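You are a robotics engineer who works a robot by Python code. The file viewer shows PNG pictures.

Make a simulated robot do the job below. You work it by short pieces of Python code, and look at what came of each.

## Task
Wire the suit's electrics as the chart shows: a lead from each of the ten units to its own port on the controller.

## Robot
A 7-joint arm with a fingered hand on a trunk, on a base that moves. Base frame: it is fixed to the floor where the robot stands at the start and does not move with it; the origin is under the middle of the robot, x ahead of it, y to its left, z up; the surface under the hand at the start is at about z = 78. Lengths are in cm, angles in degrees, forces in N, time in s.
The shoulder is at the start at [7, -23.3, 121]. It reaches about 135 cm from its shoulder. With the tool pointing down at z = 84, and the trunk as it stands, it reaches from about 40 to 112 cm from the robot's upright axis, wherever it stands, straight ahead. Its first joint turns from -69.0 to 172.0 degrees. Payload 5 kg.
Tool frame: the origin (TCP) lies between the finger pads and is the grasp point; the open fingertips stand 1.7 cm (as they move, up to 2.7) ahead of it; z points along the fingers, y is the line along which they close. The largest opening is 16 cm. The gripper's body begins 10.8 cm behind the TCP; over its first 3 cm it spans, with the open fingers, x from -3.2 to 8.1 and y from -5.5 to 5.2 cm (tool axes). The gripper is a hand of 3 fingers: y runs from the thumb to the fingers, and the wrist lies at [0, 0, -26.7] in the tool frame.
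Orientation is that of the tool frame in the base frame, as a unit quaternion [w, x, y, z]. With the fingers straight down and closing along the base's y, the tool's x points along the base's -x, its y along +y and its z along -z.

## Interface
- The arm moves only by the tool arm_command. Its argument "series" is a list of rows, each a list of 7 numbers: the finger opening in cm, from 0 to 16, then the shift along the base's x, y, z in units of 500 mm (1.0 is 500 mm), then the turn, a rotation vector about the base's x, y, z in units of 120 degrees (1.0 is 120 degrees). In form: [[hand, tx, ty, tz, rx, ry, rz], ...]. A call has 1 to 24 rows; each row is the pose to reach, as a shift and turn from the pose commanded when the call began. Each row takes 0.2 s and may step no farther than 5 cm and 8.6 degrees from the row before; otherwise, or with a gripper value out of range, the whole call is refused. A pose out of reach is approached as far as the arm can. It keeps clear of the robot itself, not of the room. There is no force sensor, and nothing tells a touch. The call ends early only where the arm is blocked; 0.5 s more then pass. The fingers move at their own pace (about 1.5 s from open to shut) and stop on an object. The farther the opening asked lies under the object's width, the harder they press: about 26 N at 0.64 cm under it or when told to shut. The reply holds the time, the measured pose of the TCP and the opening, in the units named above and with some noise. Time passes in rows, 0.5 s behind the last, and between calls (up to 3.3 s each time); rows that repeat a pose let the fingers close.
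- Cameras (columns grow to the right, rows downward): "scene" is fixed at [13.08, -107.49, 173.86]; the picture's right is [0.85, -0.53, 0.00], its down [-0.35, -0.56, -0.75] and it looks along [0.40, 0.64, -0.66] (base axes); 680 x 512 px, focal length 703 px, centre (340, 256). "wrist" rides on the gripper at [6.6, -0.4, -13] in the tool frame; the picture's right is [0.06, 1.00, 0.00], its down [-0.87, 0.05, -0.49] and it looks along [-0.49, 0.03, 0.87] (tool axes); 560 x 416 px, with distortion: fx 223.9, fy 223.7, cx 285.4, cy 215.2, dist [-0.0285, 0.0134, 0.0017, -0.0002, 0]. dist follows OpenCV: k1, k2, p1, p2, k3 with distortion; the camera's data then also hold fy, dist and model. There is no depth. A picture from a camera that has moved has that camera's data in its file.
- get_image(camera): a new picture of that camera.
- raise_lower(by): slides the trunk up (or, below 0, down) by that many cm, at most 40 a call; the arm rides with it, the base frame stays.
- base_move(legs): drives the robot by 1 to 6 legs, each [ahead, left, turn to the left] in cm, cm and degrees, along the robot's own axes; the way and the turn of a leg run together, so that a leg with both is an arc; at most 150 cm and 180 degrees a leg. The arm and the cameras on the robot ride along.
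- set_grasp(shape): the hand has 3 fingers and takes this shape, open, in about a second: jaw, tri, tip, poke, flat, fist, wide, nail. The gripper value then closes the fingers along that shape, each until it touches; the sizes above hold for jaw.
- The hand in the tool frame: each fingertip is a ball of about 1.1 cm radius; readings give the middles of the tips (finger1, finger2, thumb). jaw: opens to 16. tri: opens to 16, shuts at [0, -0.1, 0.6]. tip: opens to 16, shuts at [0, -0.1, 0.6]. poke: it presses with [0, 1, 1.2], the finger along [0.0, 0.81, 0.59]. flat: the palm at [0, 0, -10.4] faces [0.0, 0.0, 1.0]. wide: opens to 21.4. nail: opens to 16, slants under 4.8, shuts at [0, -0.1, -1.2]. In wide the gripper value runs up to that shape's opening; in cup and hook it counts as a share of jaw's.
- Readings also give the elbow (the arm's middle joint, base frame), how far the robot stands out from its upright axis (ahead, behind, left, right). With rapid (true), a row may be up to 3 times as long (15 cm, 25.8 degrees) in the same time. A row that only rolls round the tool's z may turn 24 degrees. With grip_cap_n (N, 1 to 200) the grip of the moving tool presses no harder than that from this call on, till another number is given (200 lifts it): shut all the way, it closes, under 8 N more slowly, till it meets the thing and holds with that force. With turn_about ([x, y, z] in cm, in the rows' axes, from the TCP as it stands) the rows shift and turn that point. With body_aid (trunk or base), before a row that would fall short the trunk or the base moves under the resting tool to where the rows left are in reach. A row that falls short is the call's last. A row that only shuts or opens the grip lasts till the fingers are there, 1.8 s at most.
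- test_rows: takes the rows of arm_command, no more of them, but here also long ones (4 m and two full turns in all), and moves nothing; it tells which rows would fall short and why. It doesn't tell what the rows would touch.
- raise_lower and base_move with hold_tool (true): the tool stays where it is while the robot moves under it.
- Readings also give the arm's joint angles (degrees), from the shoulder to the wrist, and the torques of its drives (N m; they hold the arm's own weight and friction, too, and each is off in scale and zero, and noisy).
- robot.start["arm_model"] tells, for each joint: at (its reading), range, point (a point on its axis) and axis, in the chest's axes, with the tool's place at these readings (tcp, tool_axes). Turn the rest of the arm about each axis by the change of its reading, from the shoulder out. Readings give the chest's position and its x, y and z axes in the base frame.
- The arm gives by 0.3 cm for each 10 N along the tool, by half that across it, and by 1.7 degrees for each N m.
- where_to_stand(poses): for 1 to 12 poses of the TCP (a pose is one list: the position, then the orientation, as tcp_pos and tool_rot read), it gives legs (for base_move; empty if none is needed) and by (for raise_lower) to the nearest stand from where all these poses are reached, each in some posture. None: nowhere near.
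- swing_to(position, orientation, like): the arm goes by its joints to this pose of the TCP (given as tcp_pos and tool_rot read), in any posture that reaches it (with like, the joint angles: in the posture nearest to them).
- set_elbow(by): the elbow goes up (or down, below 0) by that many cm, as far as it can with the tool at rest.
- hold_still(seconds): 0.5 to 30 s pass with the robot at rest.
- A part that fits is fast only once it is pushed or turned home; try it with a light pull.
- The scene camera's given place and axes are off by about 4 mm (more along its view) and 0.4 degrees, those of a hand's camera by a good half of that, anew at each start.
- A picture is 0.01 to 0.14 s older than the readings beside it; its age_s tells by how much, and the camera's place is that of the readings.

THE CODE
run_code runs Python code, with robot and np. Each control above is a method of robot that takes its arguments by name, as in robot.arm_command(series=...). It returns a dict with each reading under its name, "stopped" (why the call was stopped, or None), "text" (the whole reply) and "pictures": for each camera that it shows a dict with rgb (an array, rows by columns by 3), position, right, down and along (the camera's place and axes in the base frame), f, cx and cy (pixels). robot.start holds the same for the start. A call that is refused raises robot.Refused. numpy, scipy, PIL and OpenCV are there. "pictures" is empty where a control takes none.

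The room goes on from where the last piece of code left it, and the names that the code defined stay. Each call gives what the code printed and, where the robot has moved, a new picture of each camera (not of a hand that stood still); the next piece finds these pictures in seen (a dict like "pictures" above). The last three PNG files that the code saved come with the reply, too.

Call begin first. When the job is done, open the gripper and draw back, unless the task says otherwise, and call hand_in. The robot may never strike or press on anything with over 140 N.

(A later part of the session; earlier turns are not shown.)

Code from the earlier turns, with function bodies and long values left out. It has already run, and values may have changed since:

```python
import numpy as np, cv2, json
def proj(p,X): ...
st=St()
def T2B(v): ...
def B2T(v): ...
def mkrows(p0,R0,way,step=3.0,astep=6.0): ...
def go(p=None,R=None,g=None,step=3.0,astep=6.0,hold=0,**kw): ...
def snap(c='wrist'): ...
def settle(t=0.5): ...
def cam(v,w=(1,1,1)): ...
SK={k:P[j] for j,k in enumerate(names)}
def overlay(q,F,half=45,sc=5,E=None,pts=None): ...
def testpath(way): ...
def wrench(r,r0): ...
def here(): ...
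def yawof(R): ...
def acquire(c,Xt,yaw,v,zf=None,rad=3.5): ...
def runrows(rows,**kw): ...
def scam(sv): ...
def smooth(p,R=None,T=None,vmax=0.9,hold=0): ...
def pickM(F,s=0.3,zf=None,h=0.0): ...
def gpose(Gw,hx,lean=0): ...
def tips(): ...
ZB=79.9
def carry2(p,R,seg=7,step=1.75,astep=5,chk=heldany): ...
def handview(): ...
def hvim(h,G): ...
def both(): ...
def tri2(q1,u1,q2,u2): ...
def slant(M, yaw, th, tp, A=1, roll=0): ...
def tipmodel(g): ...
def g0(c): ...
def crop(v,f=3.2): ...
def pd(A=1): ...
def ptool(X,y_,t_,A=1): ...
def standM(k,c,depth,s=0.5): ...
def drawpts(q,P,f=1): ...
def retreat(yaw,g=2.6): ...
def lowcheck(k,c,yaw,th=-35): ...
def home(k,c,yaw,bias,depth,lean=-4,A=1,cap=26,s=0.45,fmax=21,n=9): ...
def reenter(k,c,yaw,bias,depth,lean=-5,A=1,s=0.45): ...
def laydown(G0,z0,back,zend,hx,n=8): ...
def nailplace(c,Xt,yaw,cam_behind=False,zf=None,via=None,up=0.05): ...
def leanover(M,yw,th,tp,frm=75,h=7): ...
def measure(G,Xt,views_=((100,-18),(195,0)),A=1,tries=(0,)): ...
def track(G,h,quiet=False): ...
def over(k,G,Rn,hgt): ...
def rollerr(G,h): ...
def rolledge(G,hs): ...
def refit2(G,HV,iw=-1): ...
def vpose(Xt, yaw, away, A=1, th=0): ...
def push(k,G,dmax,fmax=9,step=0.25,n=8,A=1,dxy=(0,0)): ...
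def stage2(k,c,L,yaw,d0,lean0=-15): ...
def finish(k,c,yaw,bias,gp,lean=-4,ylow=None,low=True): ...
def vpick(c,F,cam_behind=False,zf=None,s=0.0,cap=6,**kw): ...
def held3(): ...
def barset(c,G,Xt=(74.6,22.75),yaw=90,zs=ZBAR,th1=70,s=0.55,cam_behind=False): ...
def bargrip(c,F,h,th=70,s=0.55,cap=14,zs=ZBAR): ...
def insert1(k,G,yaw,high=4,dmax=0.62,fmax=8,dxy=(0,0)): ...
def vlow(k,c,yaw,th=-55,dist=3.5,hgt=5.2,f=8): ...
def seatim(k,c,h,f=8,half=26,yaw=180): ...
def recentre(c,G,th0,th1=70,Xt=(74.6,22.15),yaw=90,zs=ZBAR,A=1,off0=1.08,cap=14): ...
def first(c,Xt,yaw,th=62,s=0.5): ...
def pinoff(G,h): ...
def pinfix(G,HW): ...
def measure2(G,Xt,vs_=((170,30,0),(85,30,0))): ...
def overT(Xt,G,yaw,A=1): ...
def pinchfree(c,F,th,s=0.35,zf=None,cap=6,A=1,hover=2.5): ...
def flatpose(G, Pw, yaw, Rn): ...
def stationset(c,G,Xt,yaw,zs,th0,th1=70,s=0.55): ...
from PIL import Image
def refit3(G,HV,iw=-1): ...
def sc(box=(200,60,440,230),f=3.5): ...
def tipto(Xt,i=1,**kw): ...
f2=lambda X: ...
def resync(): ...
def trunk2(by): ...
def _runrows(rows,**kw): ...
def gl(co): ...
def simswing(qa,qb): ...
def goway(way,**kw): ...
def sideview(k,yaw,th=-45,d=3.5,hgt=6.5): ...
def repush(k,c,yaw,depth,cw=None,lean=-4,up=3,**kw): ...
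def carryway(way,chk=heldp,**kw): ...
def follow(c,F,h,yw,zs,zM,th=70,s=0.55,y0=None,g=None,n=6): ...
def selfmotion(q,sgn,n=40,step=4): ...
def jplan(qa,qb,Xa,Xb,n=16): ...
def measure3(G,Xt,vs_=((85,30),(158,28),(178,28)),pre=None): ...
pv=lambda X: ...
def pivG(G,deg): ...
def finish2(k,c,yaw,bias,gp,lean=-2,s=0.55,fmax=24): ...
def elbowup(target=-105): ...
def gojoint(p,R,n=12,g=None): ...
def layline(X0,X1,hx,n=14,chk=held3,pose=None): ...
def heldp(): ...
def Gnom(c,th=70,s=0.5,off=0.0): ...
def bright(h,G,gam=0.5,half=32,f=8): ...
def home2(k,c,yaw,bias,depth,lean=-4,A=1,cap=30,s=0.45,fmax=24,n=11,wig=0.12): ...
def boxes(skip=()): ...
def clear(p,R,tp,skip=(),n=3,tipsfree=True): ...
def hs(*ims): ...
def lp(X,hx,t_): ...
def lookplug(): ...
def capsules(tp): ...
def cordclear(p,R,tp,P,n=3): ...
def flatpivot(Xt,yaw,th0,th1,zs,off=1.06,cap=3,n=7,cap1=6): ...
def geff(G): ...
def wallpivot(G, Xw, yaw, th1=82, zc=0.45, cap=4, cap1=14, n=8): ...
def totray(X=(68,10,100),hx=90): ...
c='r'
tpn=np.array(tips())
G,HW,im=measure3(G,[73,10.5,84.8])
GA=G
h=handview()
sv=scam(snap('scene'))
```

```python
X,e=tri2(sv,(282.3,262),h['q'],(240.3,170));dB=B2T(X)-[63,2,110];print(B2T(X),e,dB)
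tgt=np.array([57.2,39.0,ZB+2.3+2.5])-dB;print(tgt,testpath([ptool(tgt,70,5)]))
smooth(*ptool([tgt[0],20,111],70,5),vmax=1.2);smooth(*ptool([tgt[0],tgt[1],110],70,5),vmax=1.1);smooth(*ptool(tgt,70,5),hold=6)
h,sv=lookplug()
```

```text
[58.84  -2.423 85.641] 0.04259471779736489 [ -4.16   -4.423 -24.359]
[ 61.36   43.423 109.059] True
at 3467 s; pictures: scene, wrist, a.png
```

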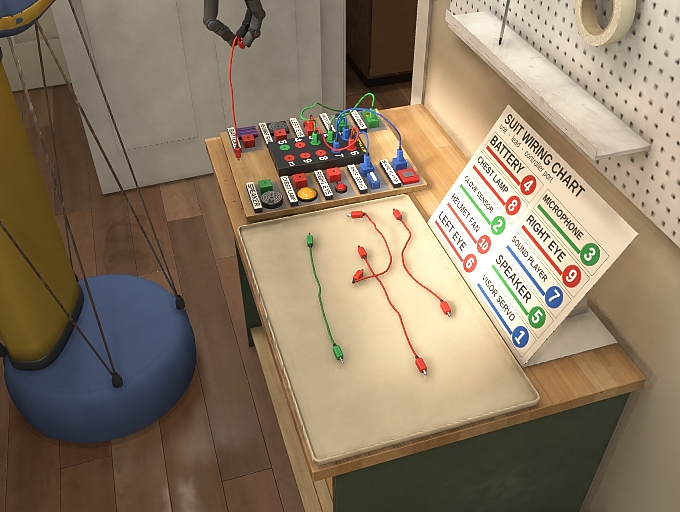

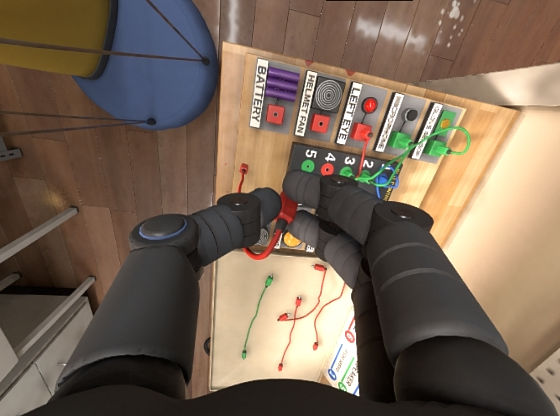

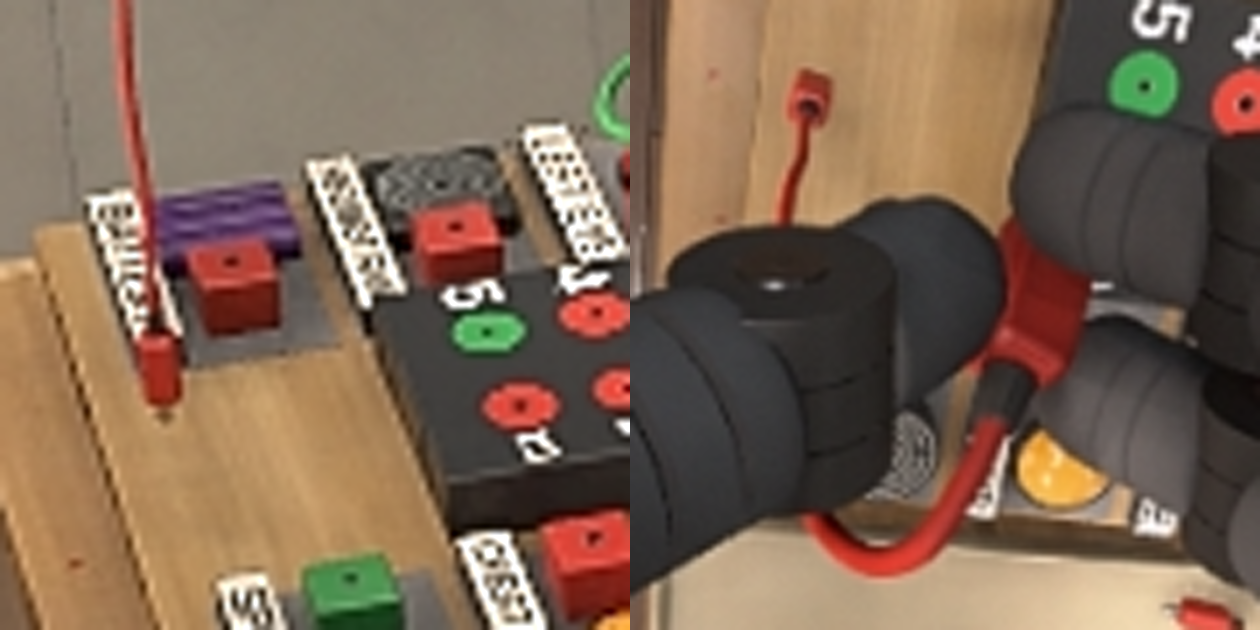

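```python
def laypath(tgt,pts,hx=70,hx1=None,T=5):
    for i,d in enumerate(pts):
        smooth(*ptool(np.array(tgt)+d,hx if hx1 is None else hx+(hx1-hx)*i/(len(pts)-1),5),T=T)
laypath(tgt,[[0,0,-2.65]],T=8)
rows=mkrows(st.p,st.R,[(*ptool(tgt+d,70,5),0) for d in ([3,-0.4,-3.1],[6,-0.8,-4.4],[8.5,-1.2,-6.6],[10.5,-1.5,-9.5])],0.7,5);runrows(rows)
h,sv=lookplug()
```

```text
at 3474 s; pictures: scene, wrist, a.png
```

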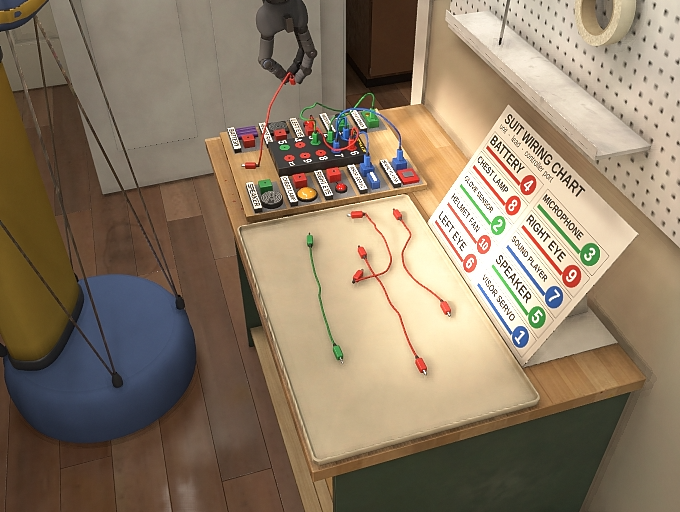

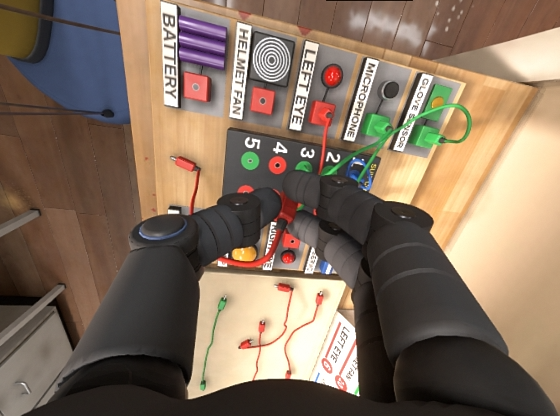

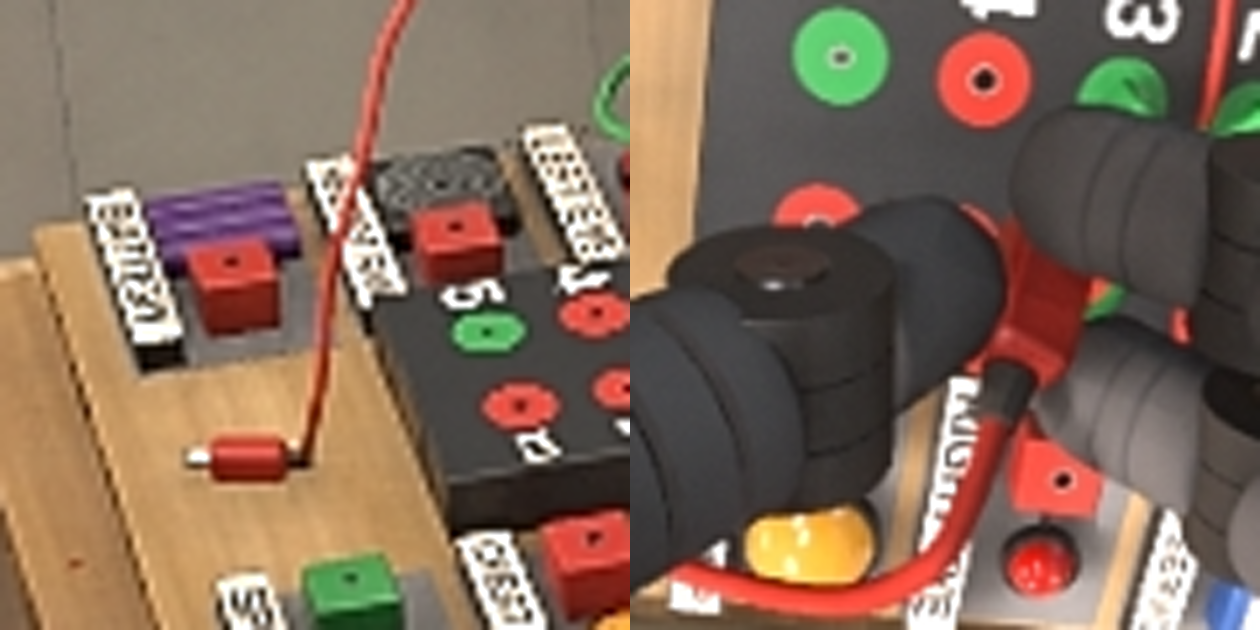

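```python
k='4';G=GA
for yw in (120,135,150,165,180):
    p,R=over(k,G,ptool([0,0,0],yw,0)[1],-0.62);p2,R2=slant(standM(k,c,1.0,0.55),yw,-2,tipmodel(1.4));print(yw,clear(p,R,np.array(tips()),n=2),clear(p2,R2,tipmodel(1.4),n=2))
yaw=165
carryway([overT([71.5,41,93],G,110),overT([71.8,41,88],G,150),overT([72.6,41,85],G,yaw)],step=1.2)
h,sv=lookplug();Image.fromarray(hvim(h,G)).save('b.png')
```

```text
120 [(0.46, 'f1tip', 'ctrl'), (0.56, 'f2tip', 'plug_3')] [(0.15, 'f2tip', 'plug_3'), (0.61, 'f1tip', 'ctrl')]
135 [(0.46, 'f1tip', 'ctrl'), (0.84, 'f2tip', 'plug_3')] [(0.61, 'f1tip', 'ctrl'), (0.7, 'f2tip', 'plug_3')]
150 [(0.46, 'f1tip', 'ctrl'), (1.16, 'f2tip', 'plug_3')] [(0.61, 'f1tip', 'ctrl'), (0.73, 'f2tip', 'ctrl')]
165 [(0.46, 'f1tip', 'ctrl'), (1.27, 'thtip', 'ctrl')] [(0.61, 'f1tip', 'ctrl'), (0.73, 'f2tip', 'ctrl')]
180 [(0.46, 'f1tip', 'ctrl'), (1.27, 'thtip', 'ctrl')] [(0.61, 'f1tip', 'ctrl'), (0.73, 'f2tip', 'ctrl')]
at 3483 s; pictures: scene, wrist, a.png, b.png
```

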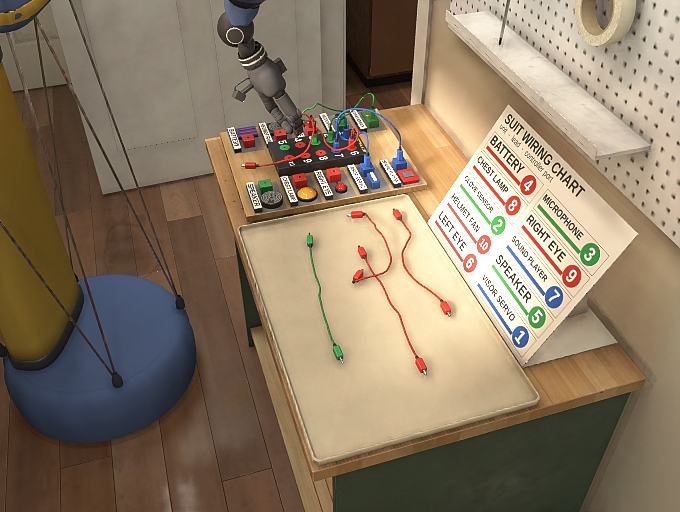

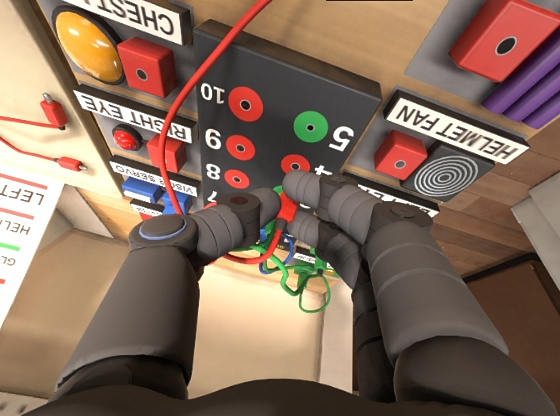

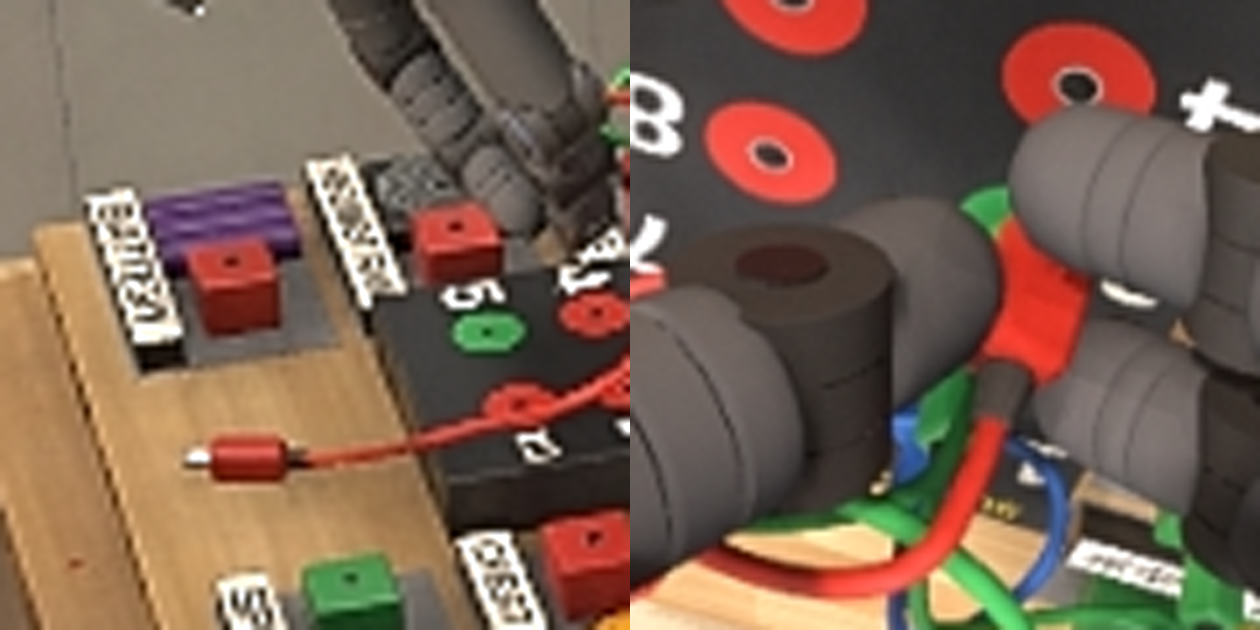

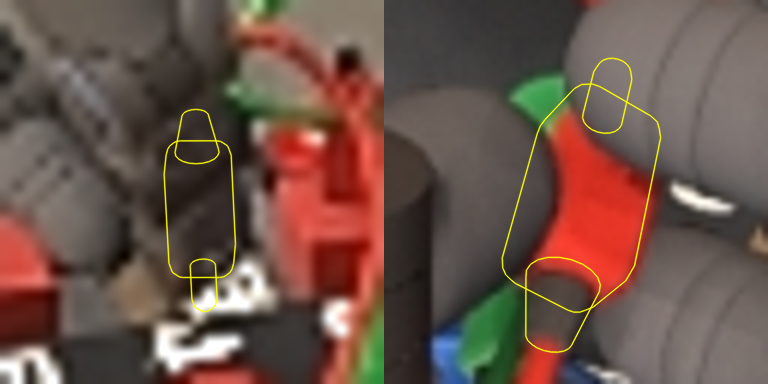

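```python
L,im=insert1(k,G,yaw,high=2,dmax=0.62,fmax=8);Image.fromarray(im).save('a.png')
```

```text
off [ 0.1  -0.    0.66] ax [-0. -0. -1.] [[1.48, 0.83, 0.45], [-1.46, 1.32, 0.64], [0.0, -1.22, 0.58]]
cmd 0.15 depth 0.06 xy [-0.07 -0.06] F [-1.8  0.7  2.8] pd 2.93
cmd 0.35 depth 0.35 xy [-0.06  0.03] F [-0.6 -0.5  0.4] pd 2.73
cmd 0.55 depth 0.43 xy [-0.03  0.04] F [ 0.5 -0.6  3.1] pd 2.61
at 3491 s; pictures: scene, wrist, a.png
```

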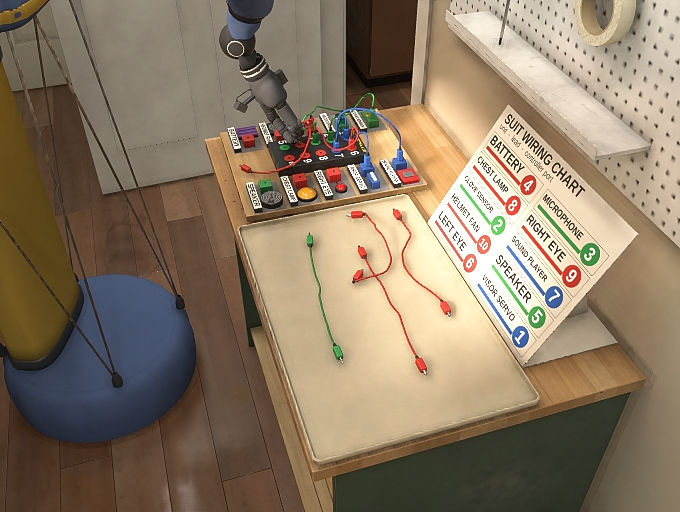

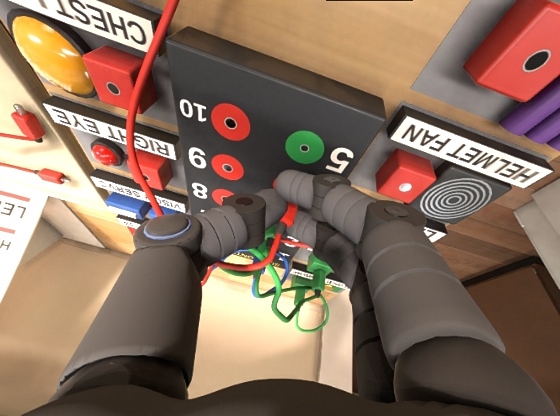

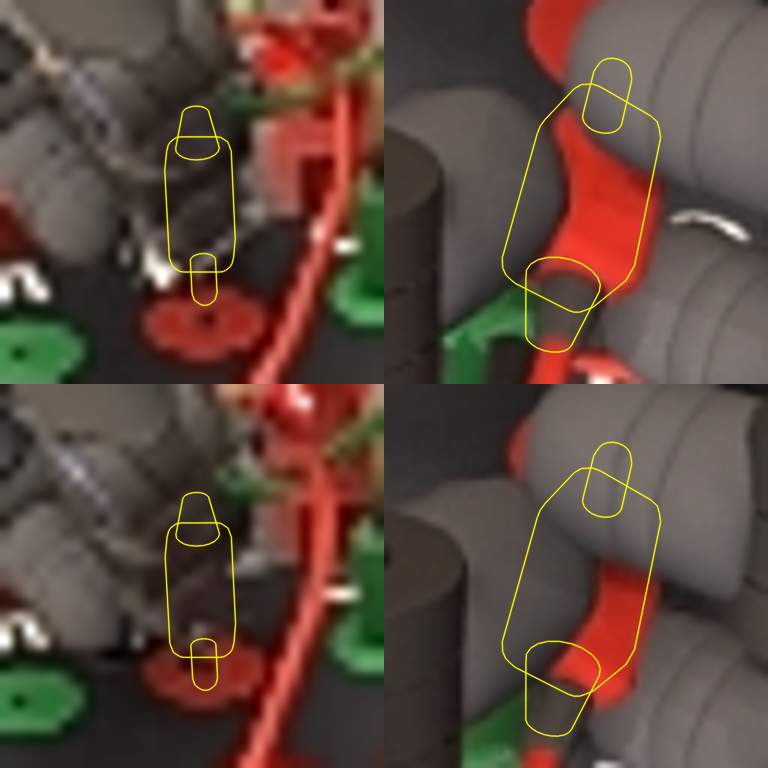

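```python
def savg(n=4):
    return np.mean([snap('scene')['rgb'].astype(np.float32) for i in range(n)],0)
def szoom(X,half=16,f=14,n=4,gam=0.6):
    sv=scam(snap('scene'));u=proj(sv,X).round().astype(int);im=(255*(savg(n)/255)**gam).astype(np.uint8)
    return cv2.resize(im[u[1]-half:u[1]+half,u[0]-half:u[0]+half],None,fx=f,fy=f,interpolation=cv2.INTER_CUBIC)
Image.fromarray(hs(szoom(SK['4']+[0,0,1.5],20,12),*[crop(x['v']) for x in (L[0],L[1],L[-1])])).save('a.png');print(tips(),pd())
```

```text
[[1.5, 0.46, 0.39], [-1.45, 1.26, 0.67], [0.04, -0.85, 0.29]] 2.6108619266441493
at 3491 s; pictures: a.png
```

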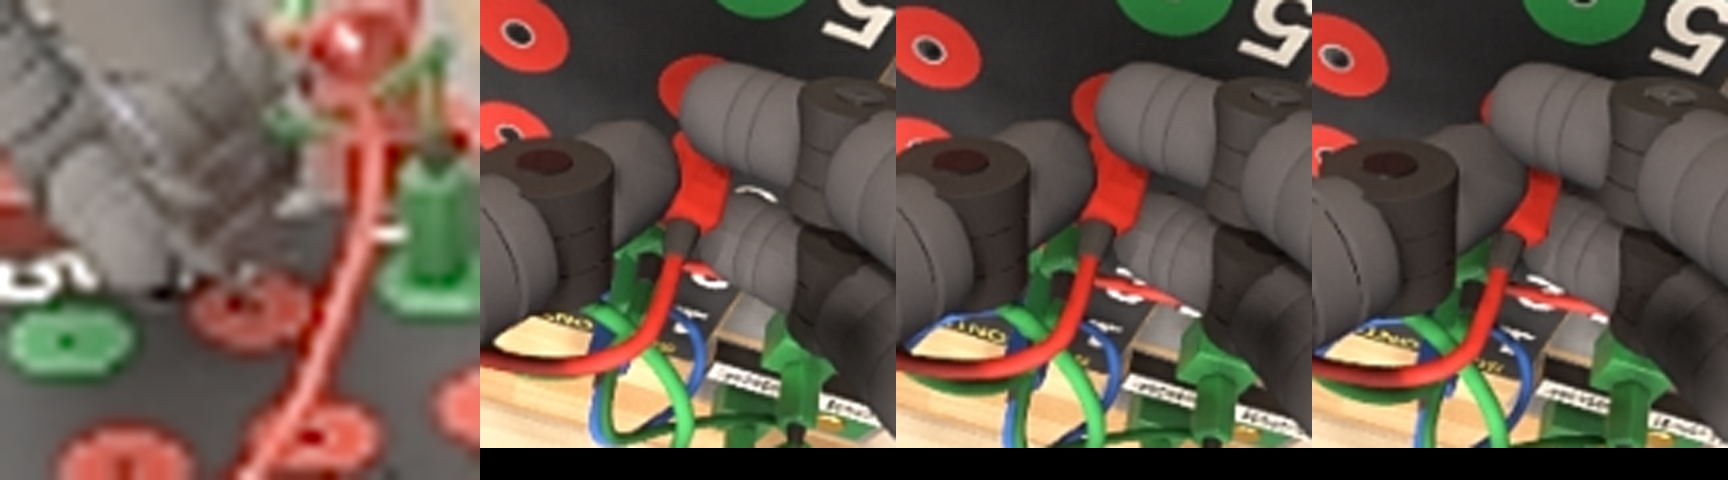

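```python
go(st.p+[0,0,0.02],hold=1,grip_cap_n=6);r0=settle();v0=here()
go(st.p+[0,0,0.5],step=0.2,hold=1);v1=here();print(wrench(st.last,r0).round(1),tips(),pd())
z1=szoom(SK['4']+[0,0,1.5],20,11)
Image.fromarray(hs(crop(v0),crop(v1),z1)).save('a.png')
```

```text
[-0.3  0.1 -2.6] [[1.56, 0.79, 0.58], [-1.45, 1.26, 0.67], [0.04, -1.06, 0.43]] 2.767688566294987
at 3494 s; pictures: scene, wrist, a.png
```

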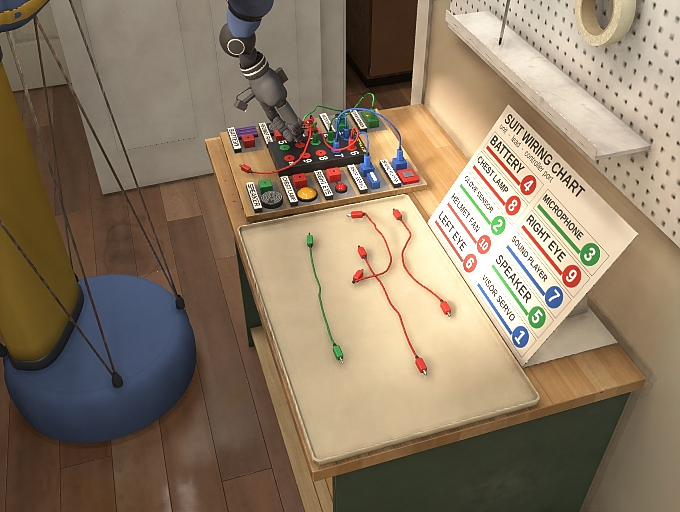

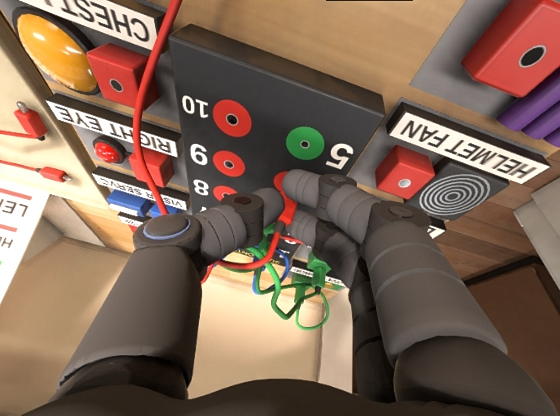

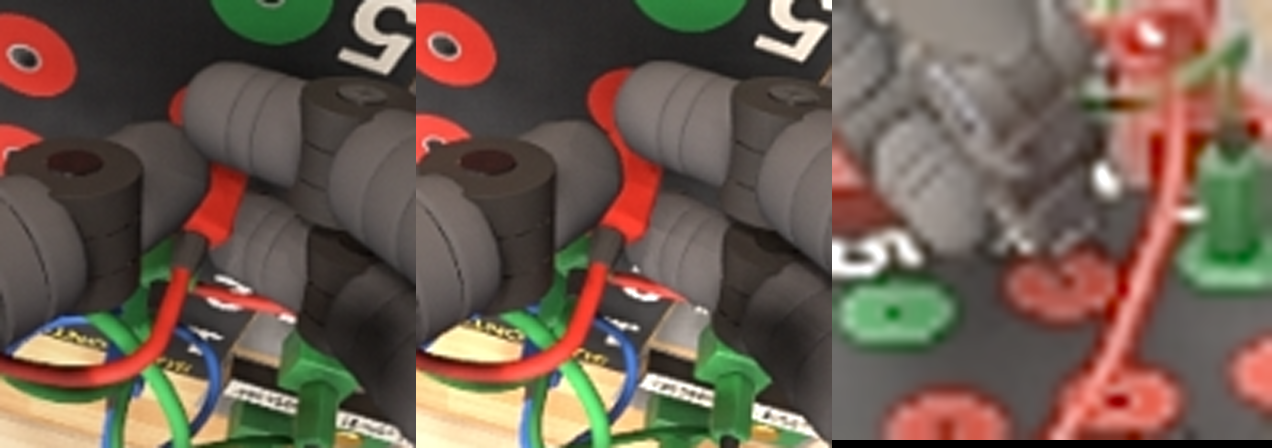

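```python
tpn=np.array(tips())
def heldm(): return pd()>2.5
carry2(st.p+[0,0,2],st.R,step=0.7,chk=heldm)
for X,y_,t_ in (([68.5,42,87.5],155,-5),([64,44,86.5],140,30),([62.8,47.6,85.3],135,62)):
    p,R=slant(T2B(X),y_,t_,tpn);assert testpath([(p,R)]);carry2(p,R,step=1.0,astep=4,chk=heldm);print(tips(),'%.2f'%pd())
h=handview();Image.fromarray(hs(crop(h['v']),sc((215,100,325,190),5))).save('a.png')
```

```text
[[1.56, 0.79, 0.58], [-1.45, 1.26, 0.67], [0.04, -1.06, 0.43]] 2.77
[[1.56, 0.79, 0.58], [-1.45, 1.26, 0.67], [0.04, -1.06, 0.43]] 2.77
[[1.56, 0.79, 0.58], [-1.45, 1.26, 0.67], [0.04, -1.06, 0.43]] 2.77
at 3504 s; pictures: scene, wrist, a.png
```

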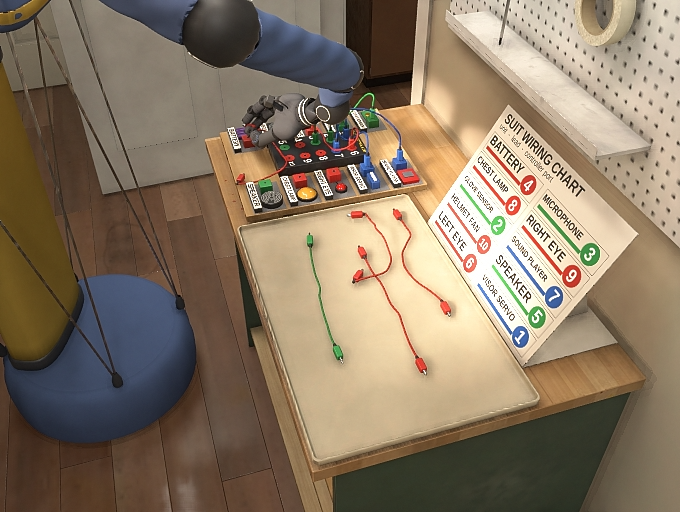

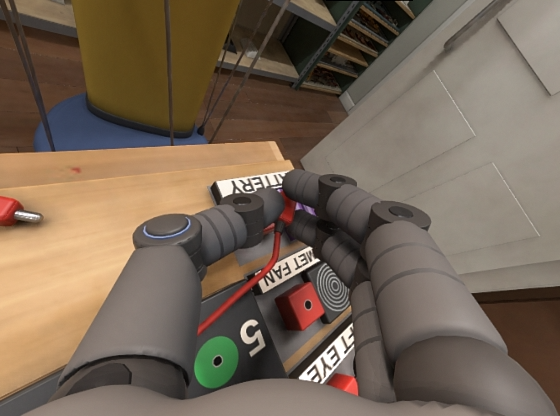

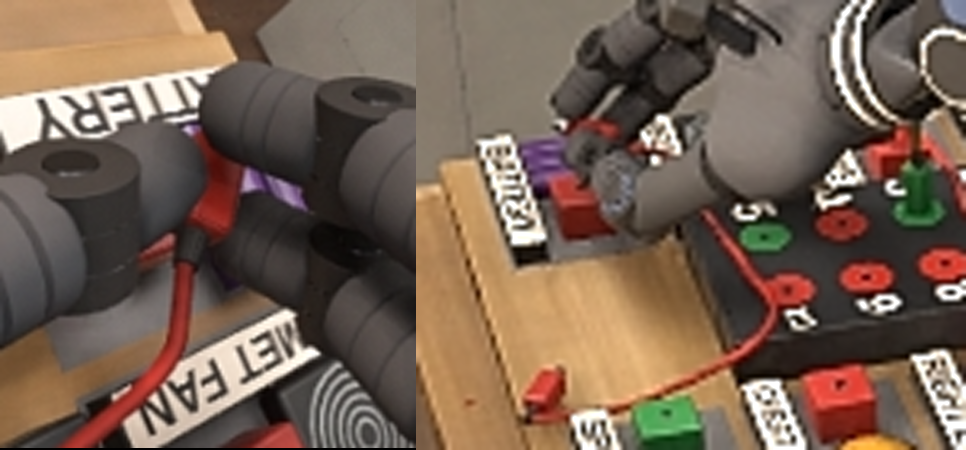

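```python
def corner(Xt,yaw,th,zs,zl=(1.3,1.05,0.85,0.6),cap=3):
    tpn=np.array(tips());P=lambda z,t=th: slant(T2B([Xt[0],Xt[1],zs+z]),yaw,t,tpn)
    go(*P(2.1),step=0.7,hold=1);h=handview();b=h['pt']-st.p;r0=settle();L=[]
    for i,z in enumerate(zl):
        p,R=P(z);go(p-b,R,step=0.25,hold=1,**({'grip_cap_n':cap} if i else {}));v=here();L.append(crop(v));print(z,wrench(st.last,r0).round(1),tips(),'%.2f'%pd())
    return hs(*L)
Image.fromarray(corner([62.76,47.64],135,64,82.1)).save('a.png')
```

```text
1.3 [-1.1 -0.6  0.6] [[1.56, 0.79, 0.58], [-1.45, 1.26, 0.67], [-0.04, -1.13, 0.35]] 2.79
1.05 [-3.  -4.4  8.2] [[1.56, 0.79, 0.58], [-1.57, 1.26, 0.8], [-0.04, -0.79, 0.4]] 2.59
0.85 [-5.5 -4.8 14. ] [[1.56, 0.79, 0.58], [-1.57, 1.26, 0.8], [-0.04, -0.79, 0.4]] 2.59
0.6 [-7.1 -2.7 15.4] [[1.56, 0.79, 0.58], [-1.53, 1.36, 0.81], [0.06, -0.71, 0.21]] 2.68
at 3510 s; pictures: scene, wrist, a.png
```

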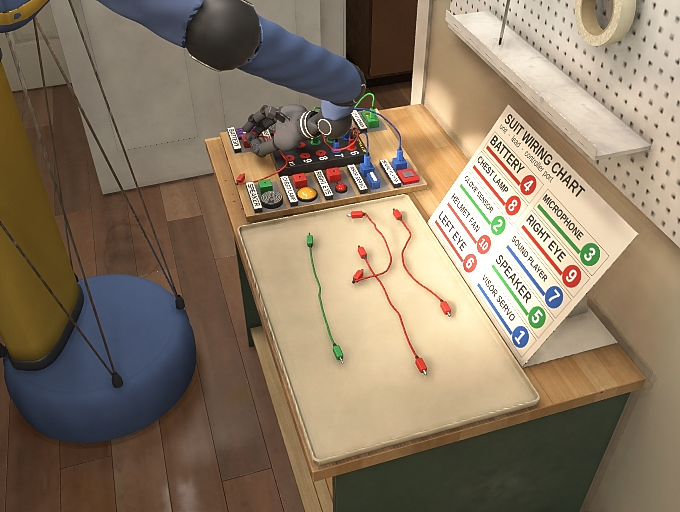

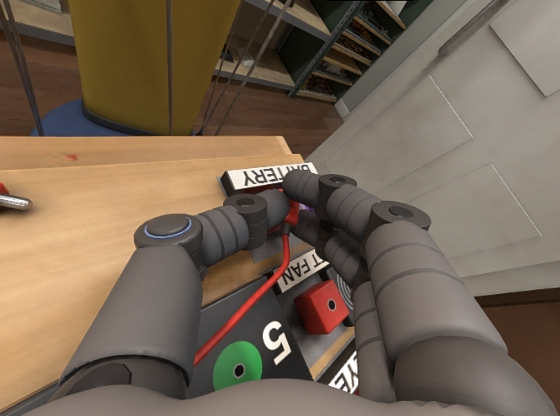

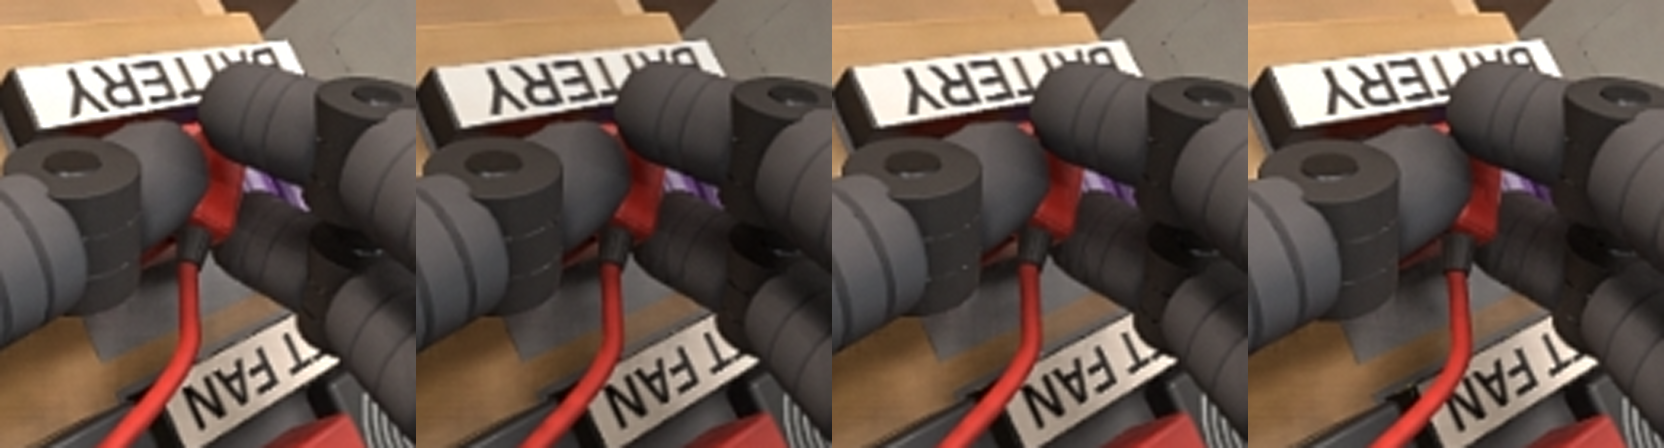

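```python
go(st.p+[0,0,0.06],g=g0(c)+0.15,hold=1);v1=here();print(tips(),'%.2f'%pd(),wrench(st.last,r0).round(1))
go(g=0,hold=3,grip_cap_n=8);v2=here();print(tips(),'%.2f'%pd())
Image.fromarray(hs(crop(v1),crop(v2))).save('a.png')
```

```text
[[1.5, 1.26, 0.5], [-1.48, 1.93, 0.8], [0.07, -0.88, 0.17]] 3.27 [-0.2  5.5  6.1]
[[1.54, 0.82, 0.45], [-1.48, 1.62, 0.71], [-0.03, -0.6, 0.2]] 2.70
at 3514 s; pictures: scene, wrist, a.png
```

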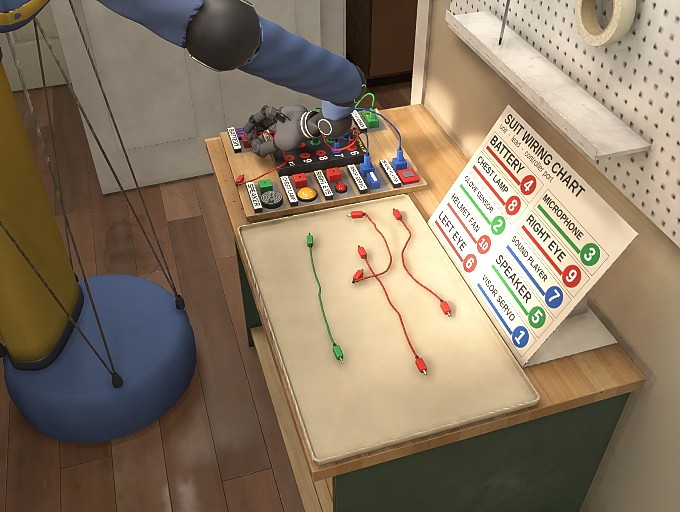

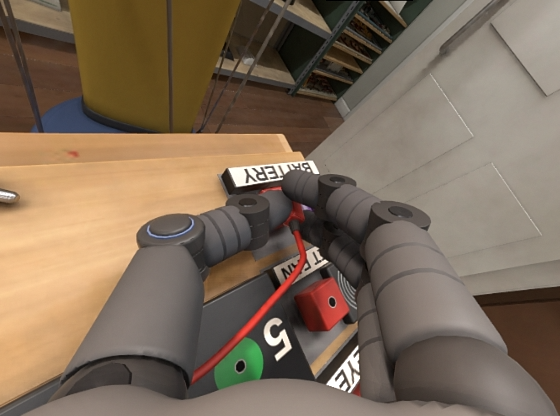

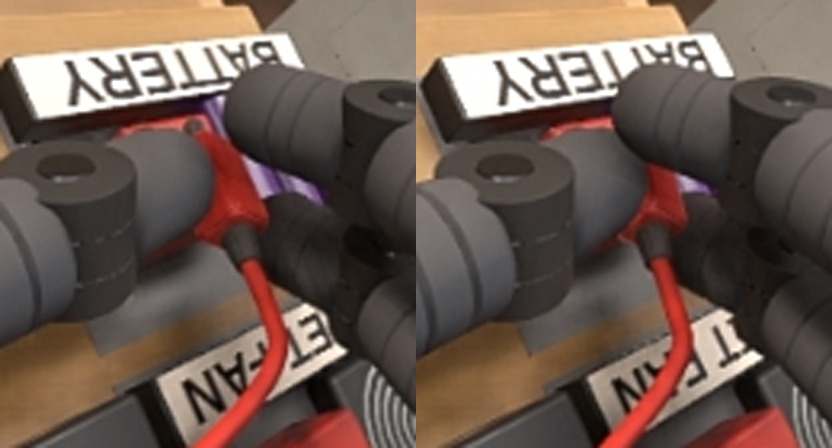

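```python
go(st.p+[0,0,0.45],step=0.15,hold=2,grip_cap_n=5);v1=here();print(tips(),'%.2f'%pd(),wrench(st.last,r0).round(1))
Image.fromarray(hs(crop(v1),szoom(SK['battery']+[0,0,1],20,11))).save('a.png')
```

```text
[[1.54, 0.79, 0.51], [-1.53, 1.58, 0.74], [0.05, -0.83, 0.32]] 2.91 [-1.   2.9 -4.8]
at 3516 s; pictures: scene, wrist, a.png
```

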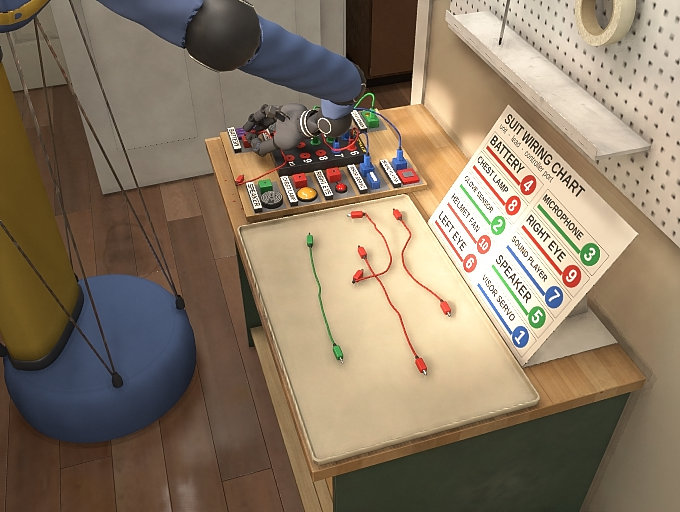

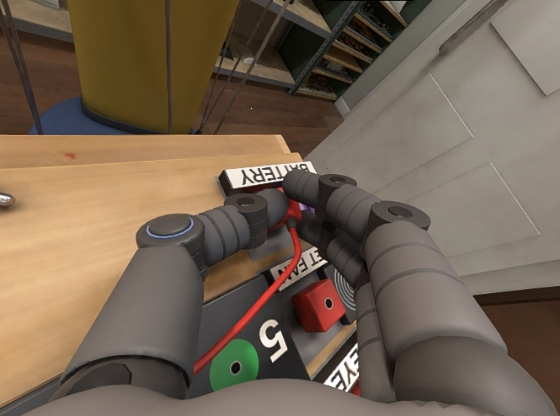

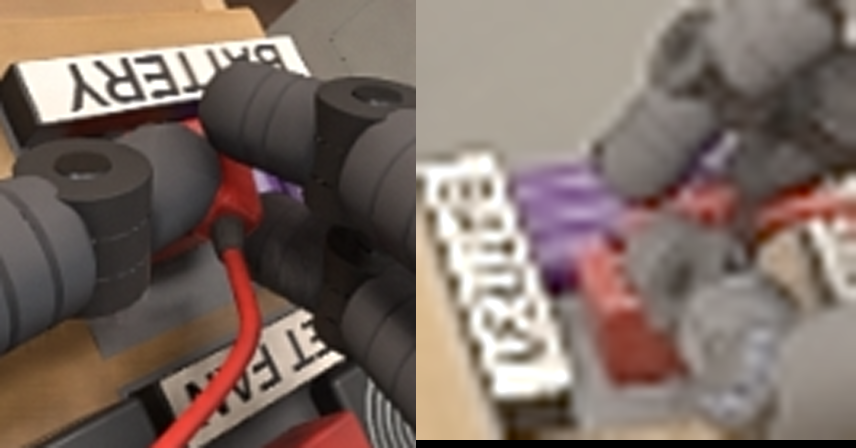

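```python
go(st.p+[0,0,1.2],step=0.3,hold=2);v1=here();print(tips(),'%.2f'%pd(),wrench(st.last,r0).round(1))
Image.fromarray(hs(crop(v1),szoom(SK['battery']+[0,0,1],20,11))).save('a.png')
```

```text
[[1.56, 0.89, 0.53], [-1.52, 1.47, 0.78], [-0.02, -0.93, 0.35]] 2.86 [ 0.4  0.4 -5.3]
at 3517 s; pictures: scene, wrist, a.png
```

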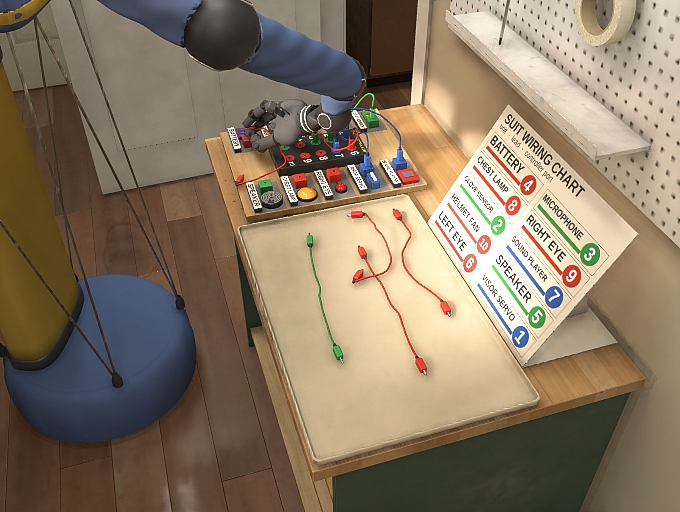

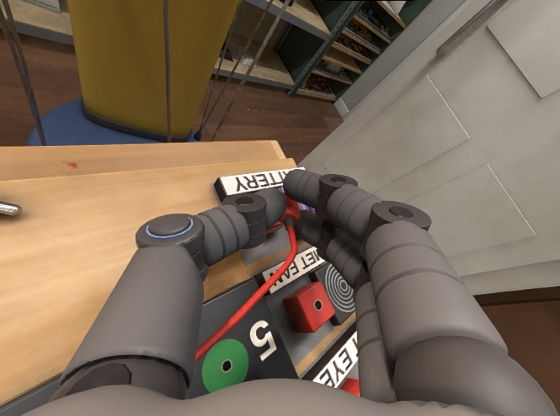

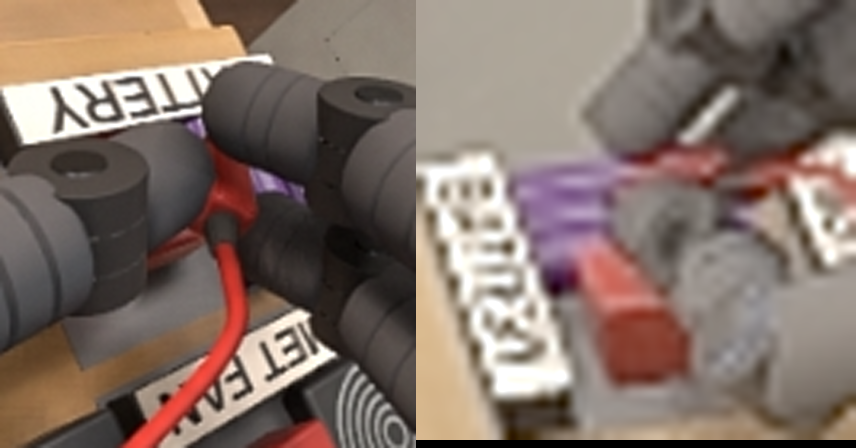

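```python
tpn=np.array(tips())
p,R=slant(T2B([60.0,41.0,ZB+1.15]),125,52,tpn);print(clear(p,R,tipmodel(1.6)))
carry2(*slant(T2B([61,43,85]),128,56,tpn),step=0.8,astep=3,chk=heldm)
carry2(p+[0,0,0.8],R,step=0.8,astep=3,chk=heldm);go(p,R,step=0.3,hold=1);v0=here()
go(g=g0(c)+0.7,hold=2);go(st.p+[0,0,3.0],step=0.7,hold=1);h,sv=lookplug()
Image.fromarray(hs(crop(v0),crop(h['v']))).save('b.png')
```

```text
[(-0.44, 'thj', 'board'), (-0.29, 'thmid', 'board'), (0.63, 'thprox', 'board')]
at 3526 s; pictures: scene, wrist, a.png, b.png
```

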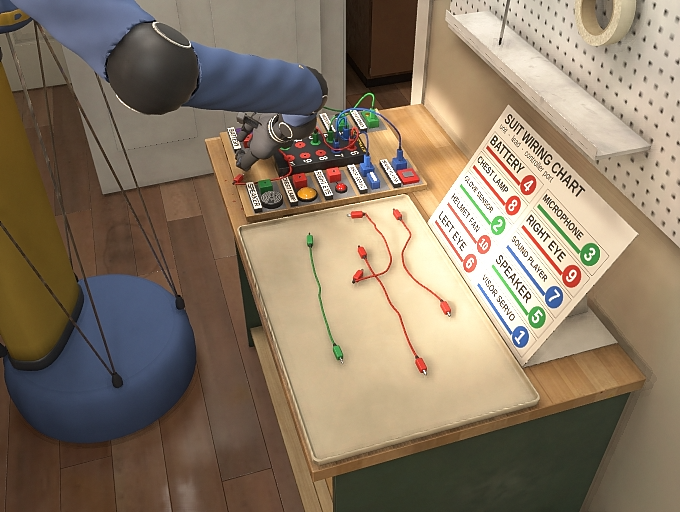

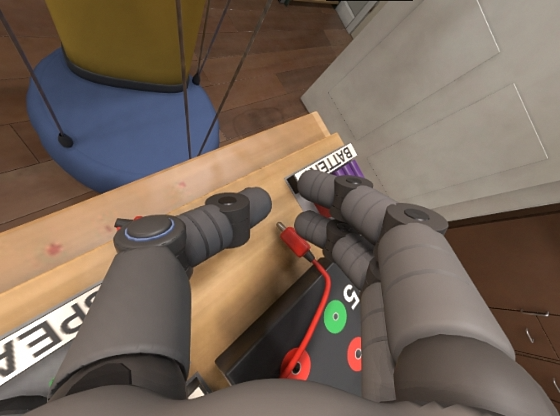

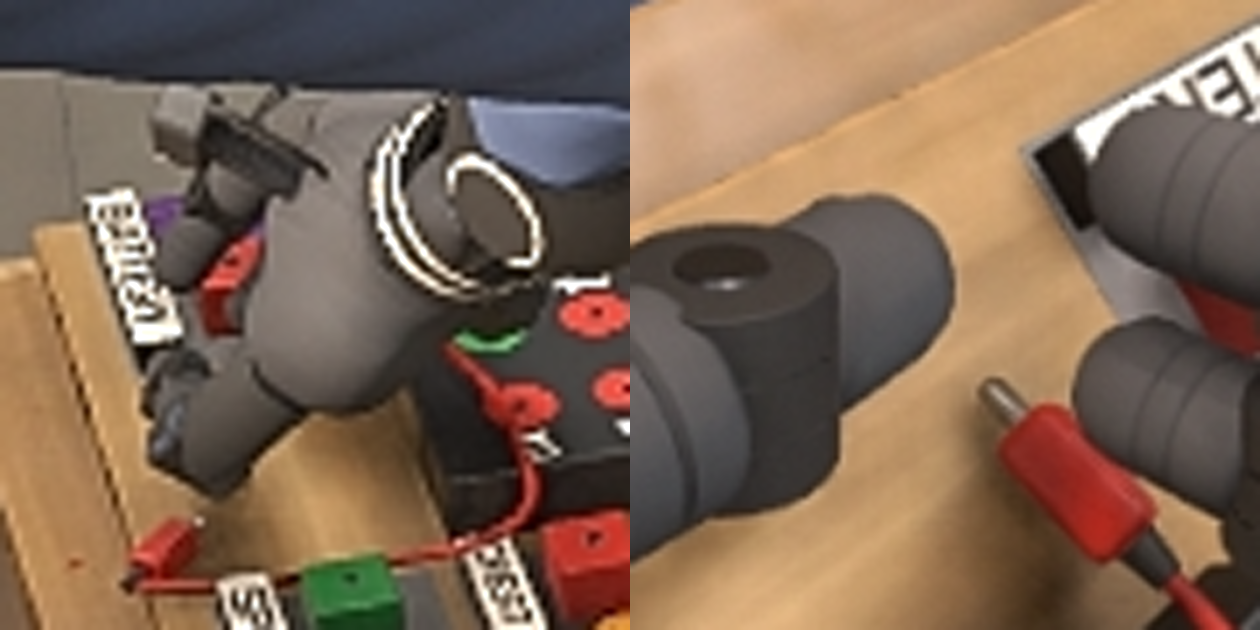

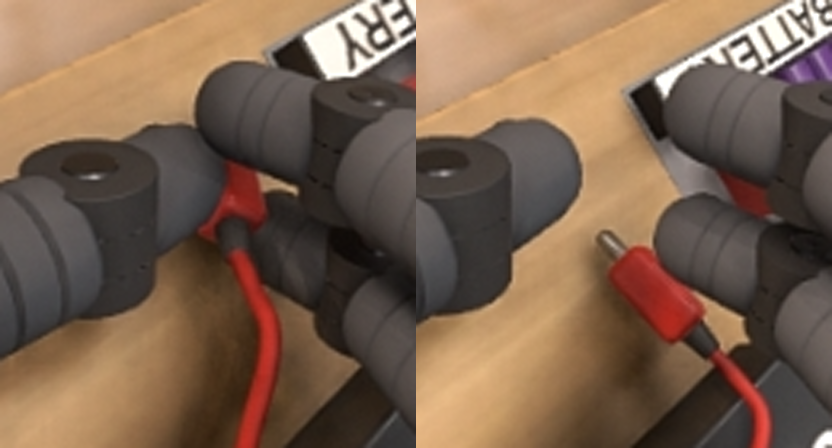

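```python
goway([slant(T2B([62,40,88]),140,25,tipmodel(1.6)),gpose(T2B([66,38,90]),180)],g=2.2);h=handview();v=h['v']
FA=acquire(c,np.array([62.3,42]),170,v,zf=ZB);FB=acquire(c,np.array([56.3,32.8]),55,v,zf=ZB)
for th in (25,30,35,40,45):
    p,R=slant(pickM(FA,0.4,ZB),yawof(FA['R']),th,tipmodel(1.6));print(th,clear(p,R,tipmodel(1.6),n=3))
Image.fromarray(hs(overlay(cam(v),FA,32,6),overlay(cam(v),FB,32,6))).save('a.png')
```

```text
c [62.659 42.372 80.547] yaw -174.6 pitch -0.6 roll 3.0 n [106] mad 0.29
c [56.45  34.093 80.56 ] yaw 44.6 pitch 0.8 roll -0.8 n [129] mad 0.10
25 [(-0.49, 'thmid', 'ctrl'), (-0.37, 'thj', 'ctrl'), (-0.12, 'thtip', 'ctrl')]
30 [(-0.72, 'thmid', 'ctrl'), (-0.49, 'thj', 'ctrl'), (-0.24, 'thtip', 'ctrl')]
35 [(-0.93, 'thmid', 'ctrl'), (-0.6, 'thj', 'ctrl'), (-0.35, 'thtip', 'ctrl')]
40 [(-1.07, 'thmid', 'ctrl'), (-0.69, 'thj', 'ctrl'), (-0.44, 'thtip', 'ctrl')]
45 [(-1.19, 'thmid', 'ctrl'), (-0.77, 'thj', 'ctrl'), (-0.52, 'thtip', 'ctrl')]
at 3530 s; pictures: scene, wrist, a.png
```

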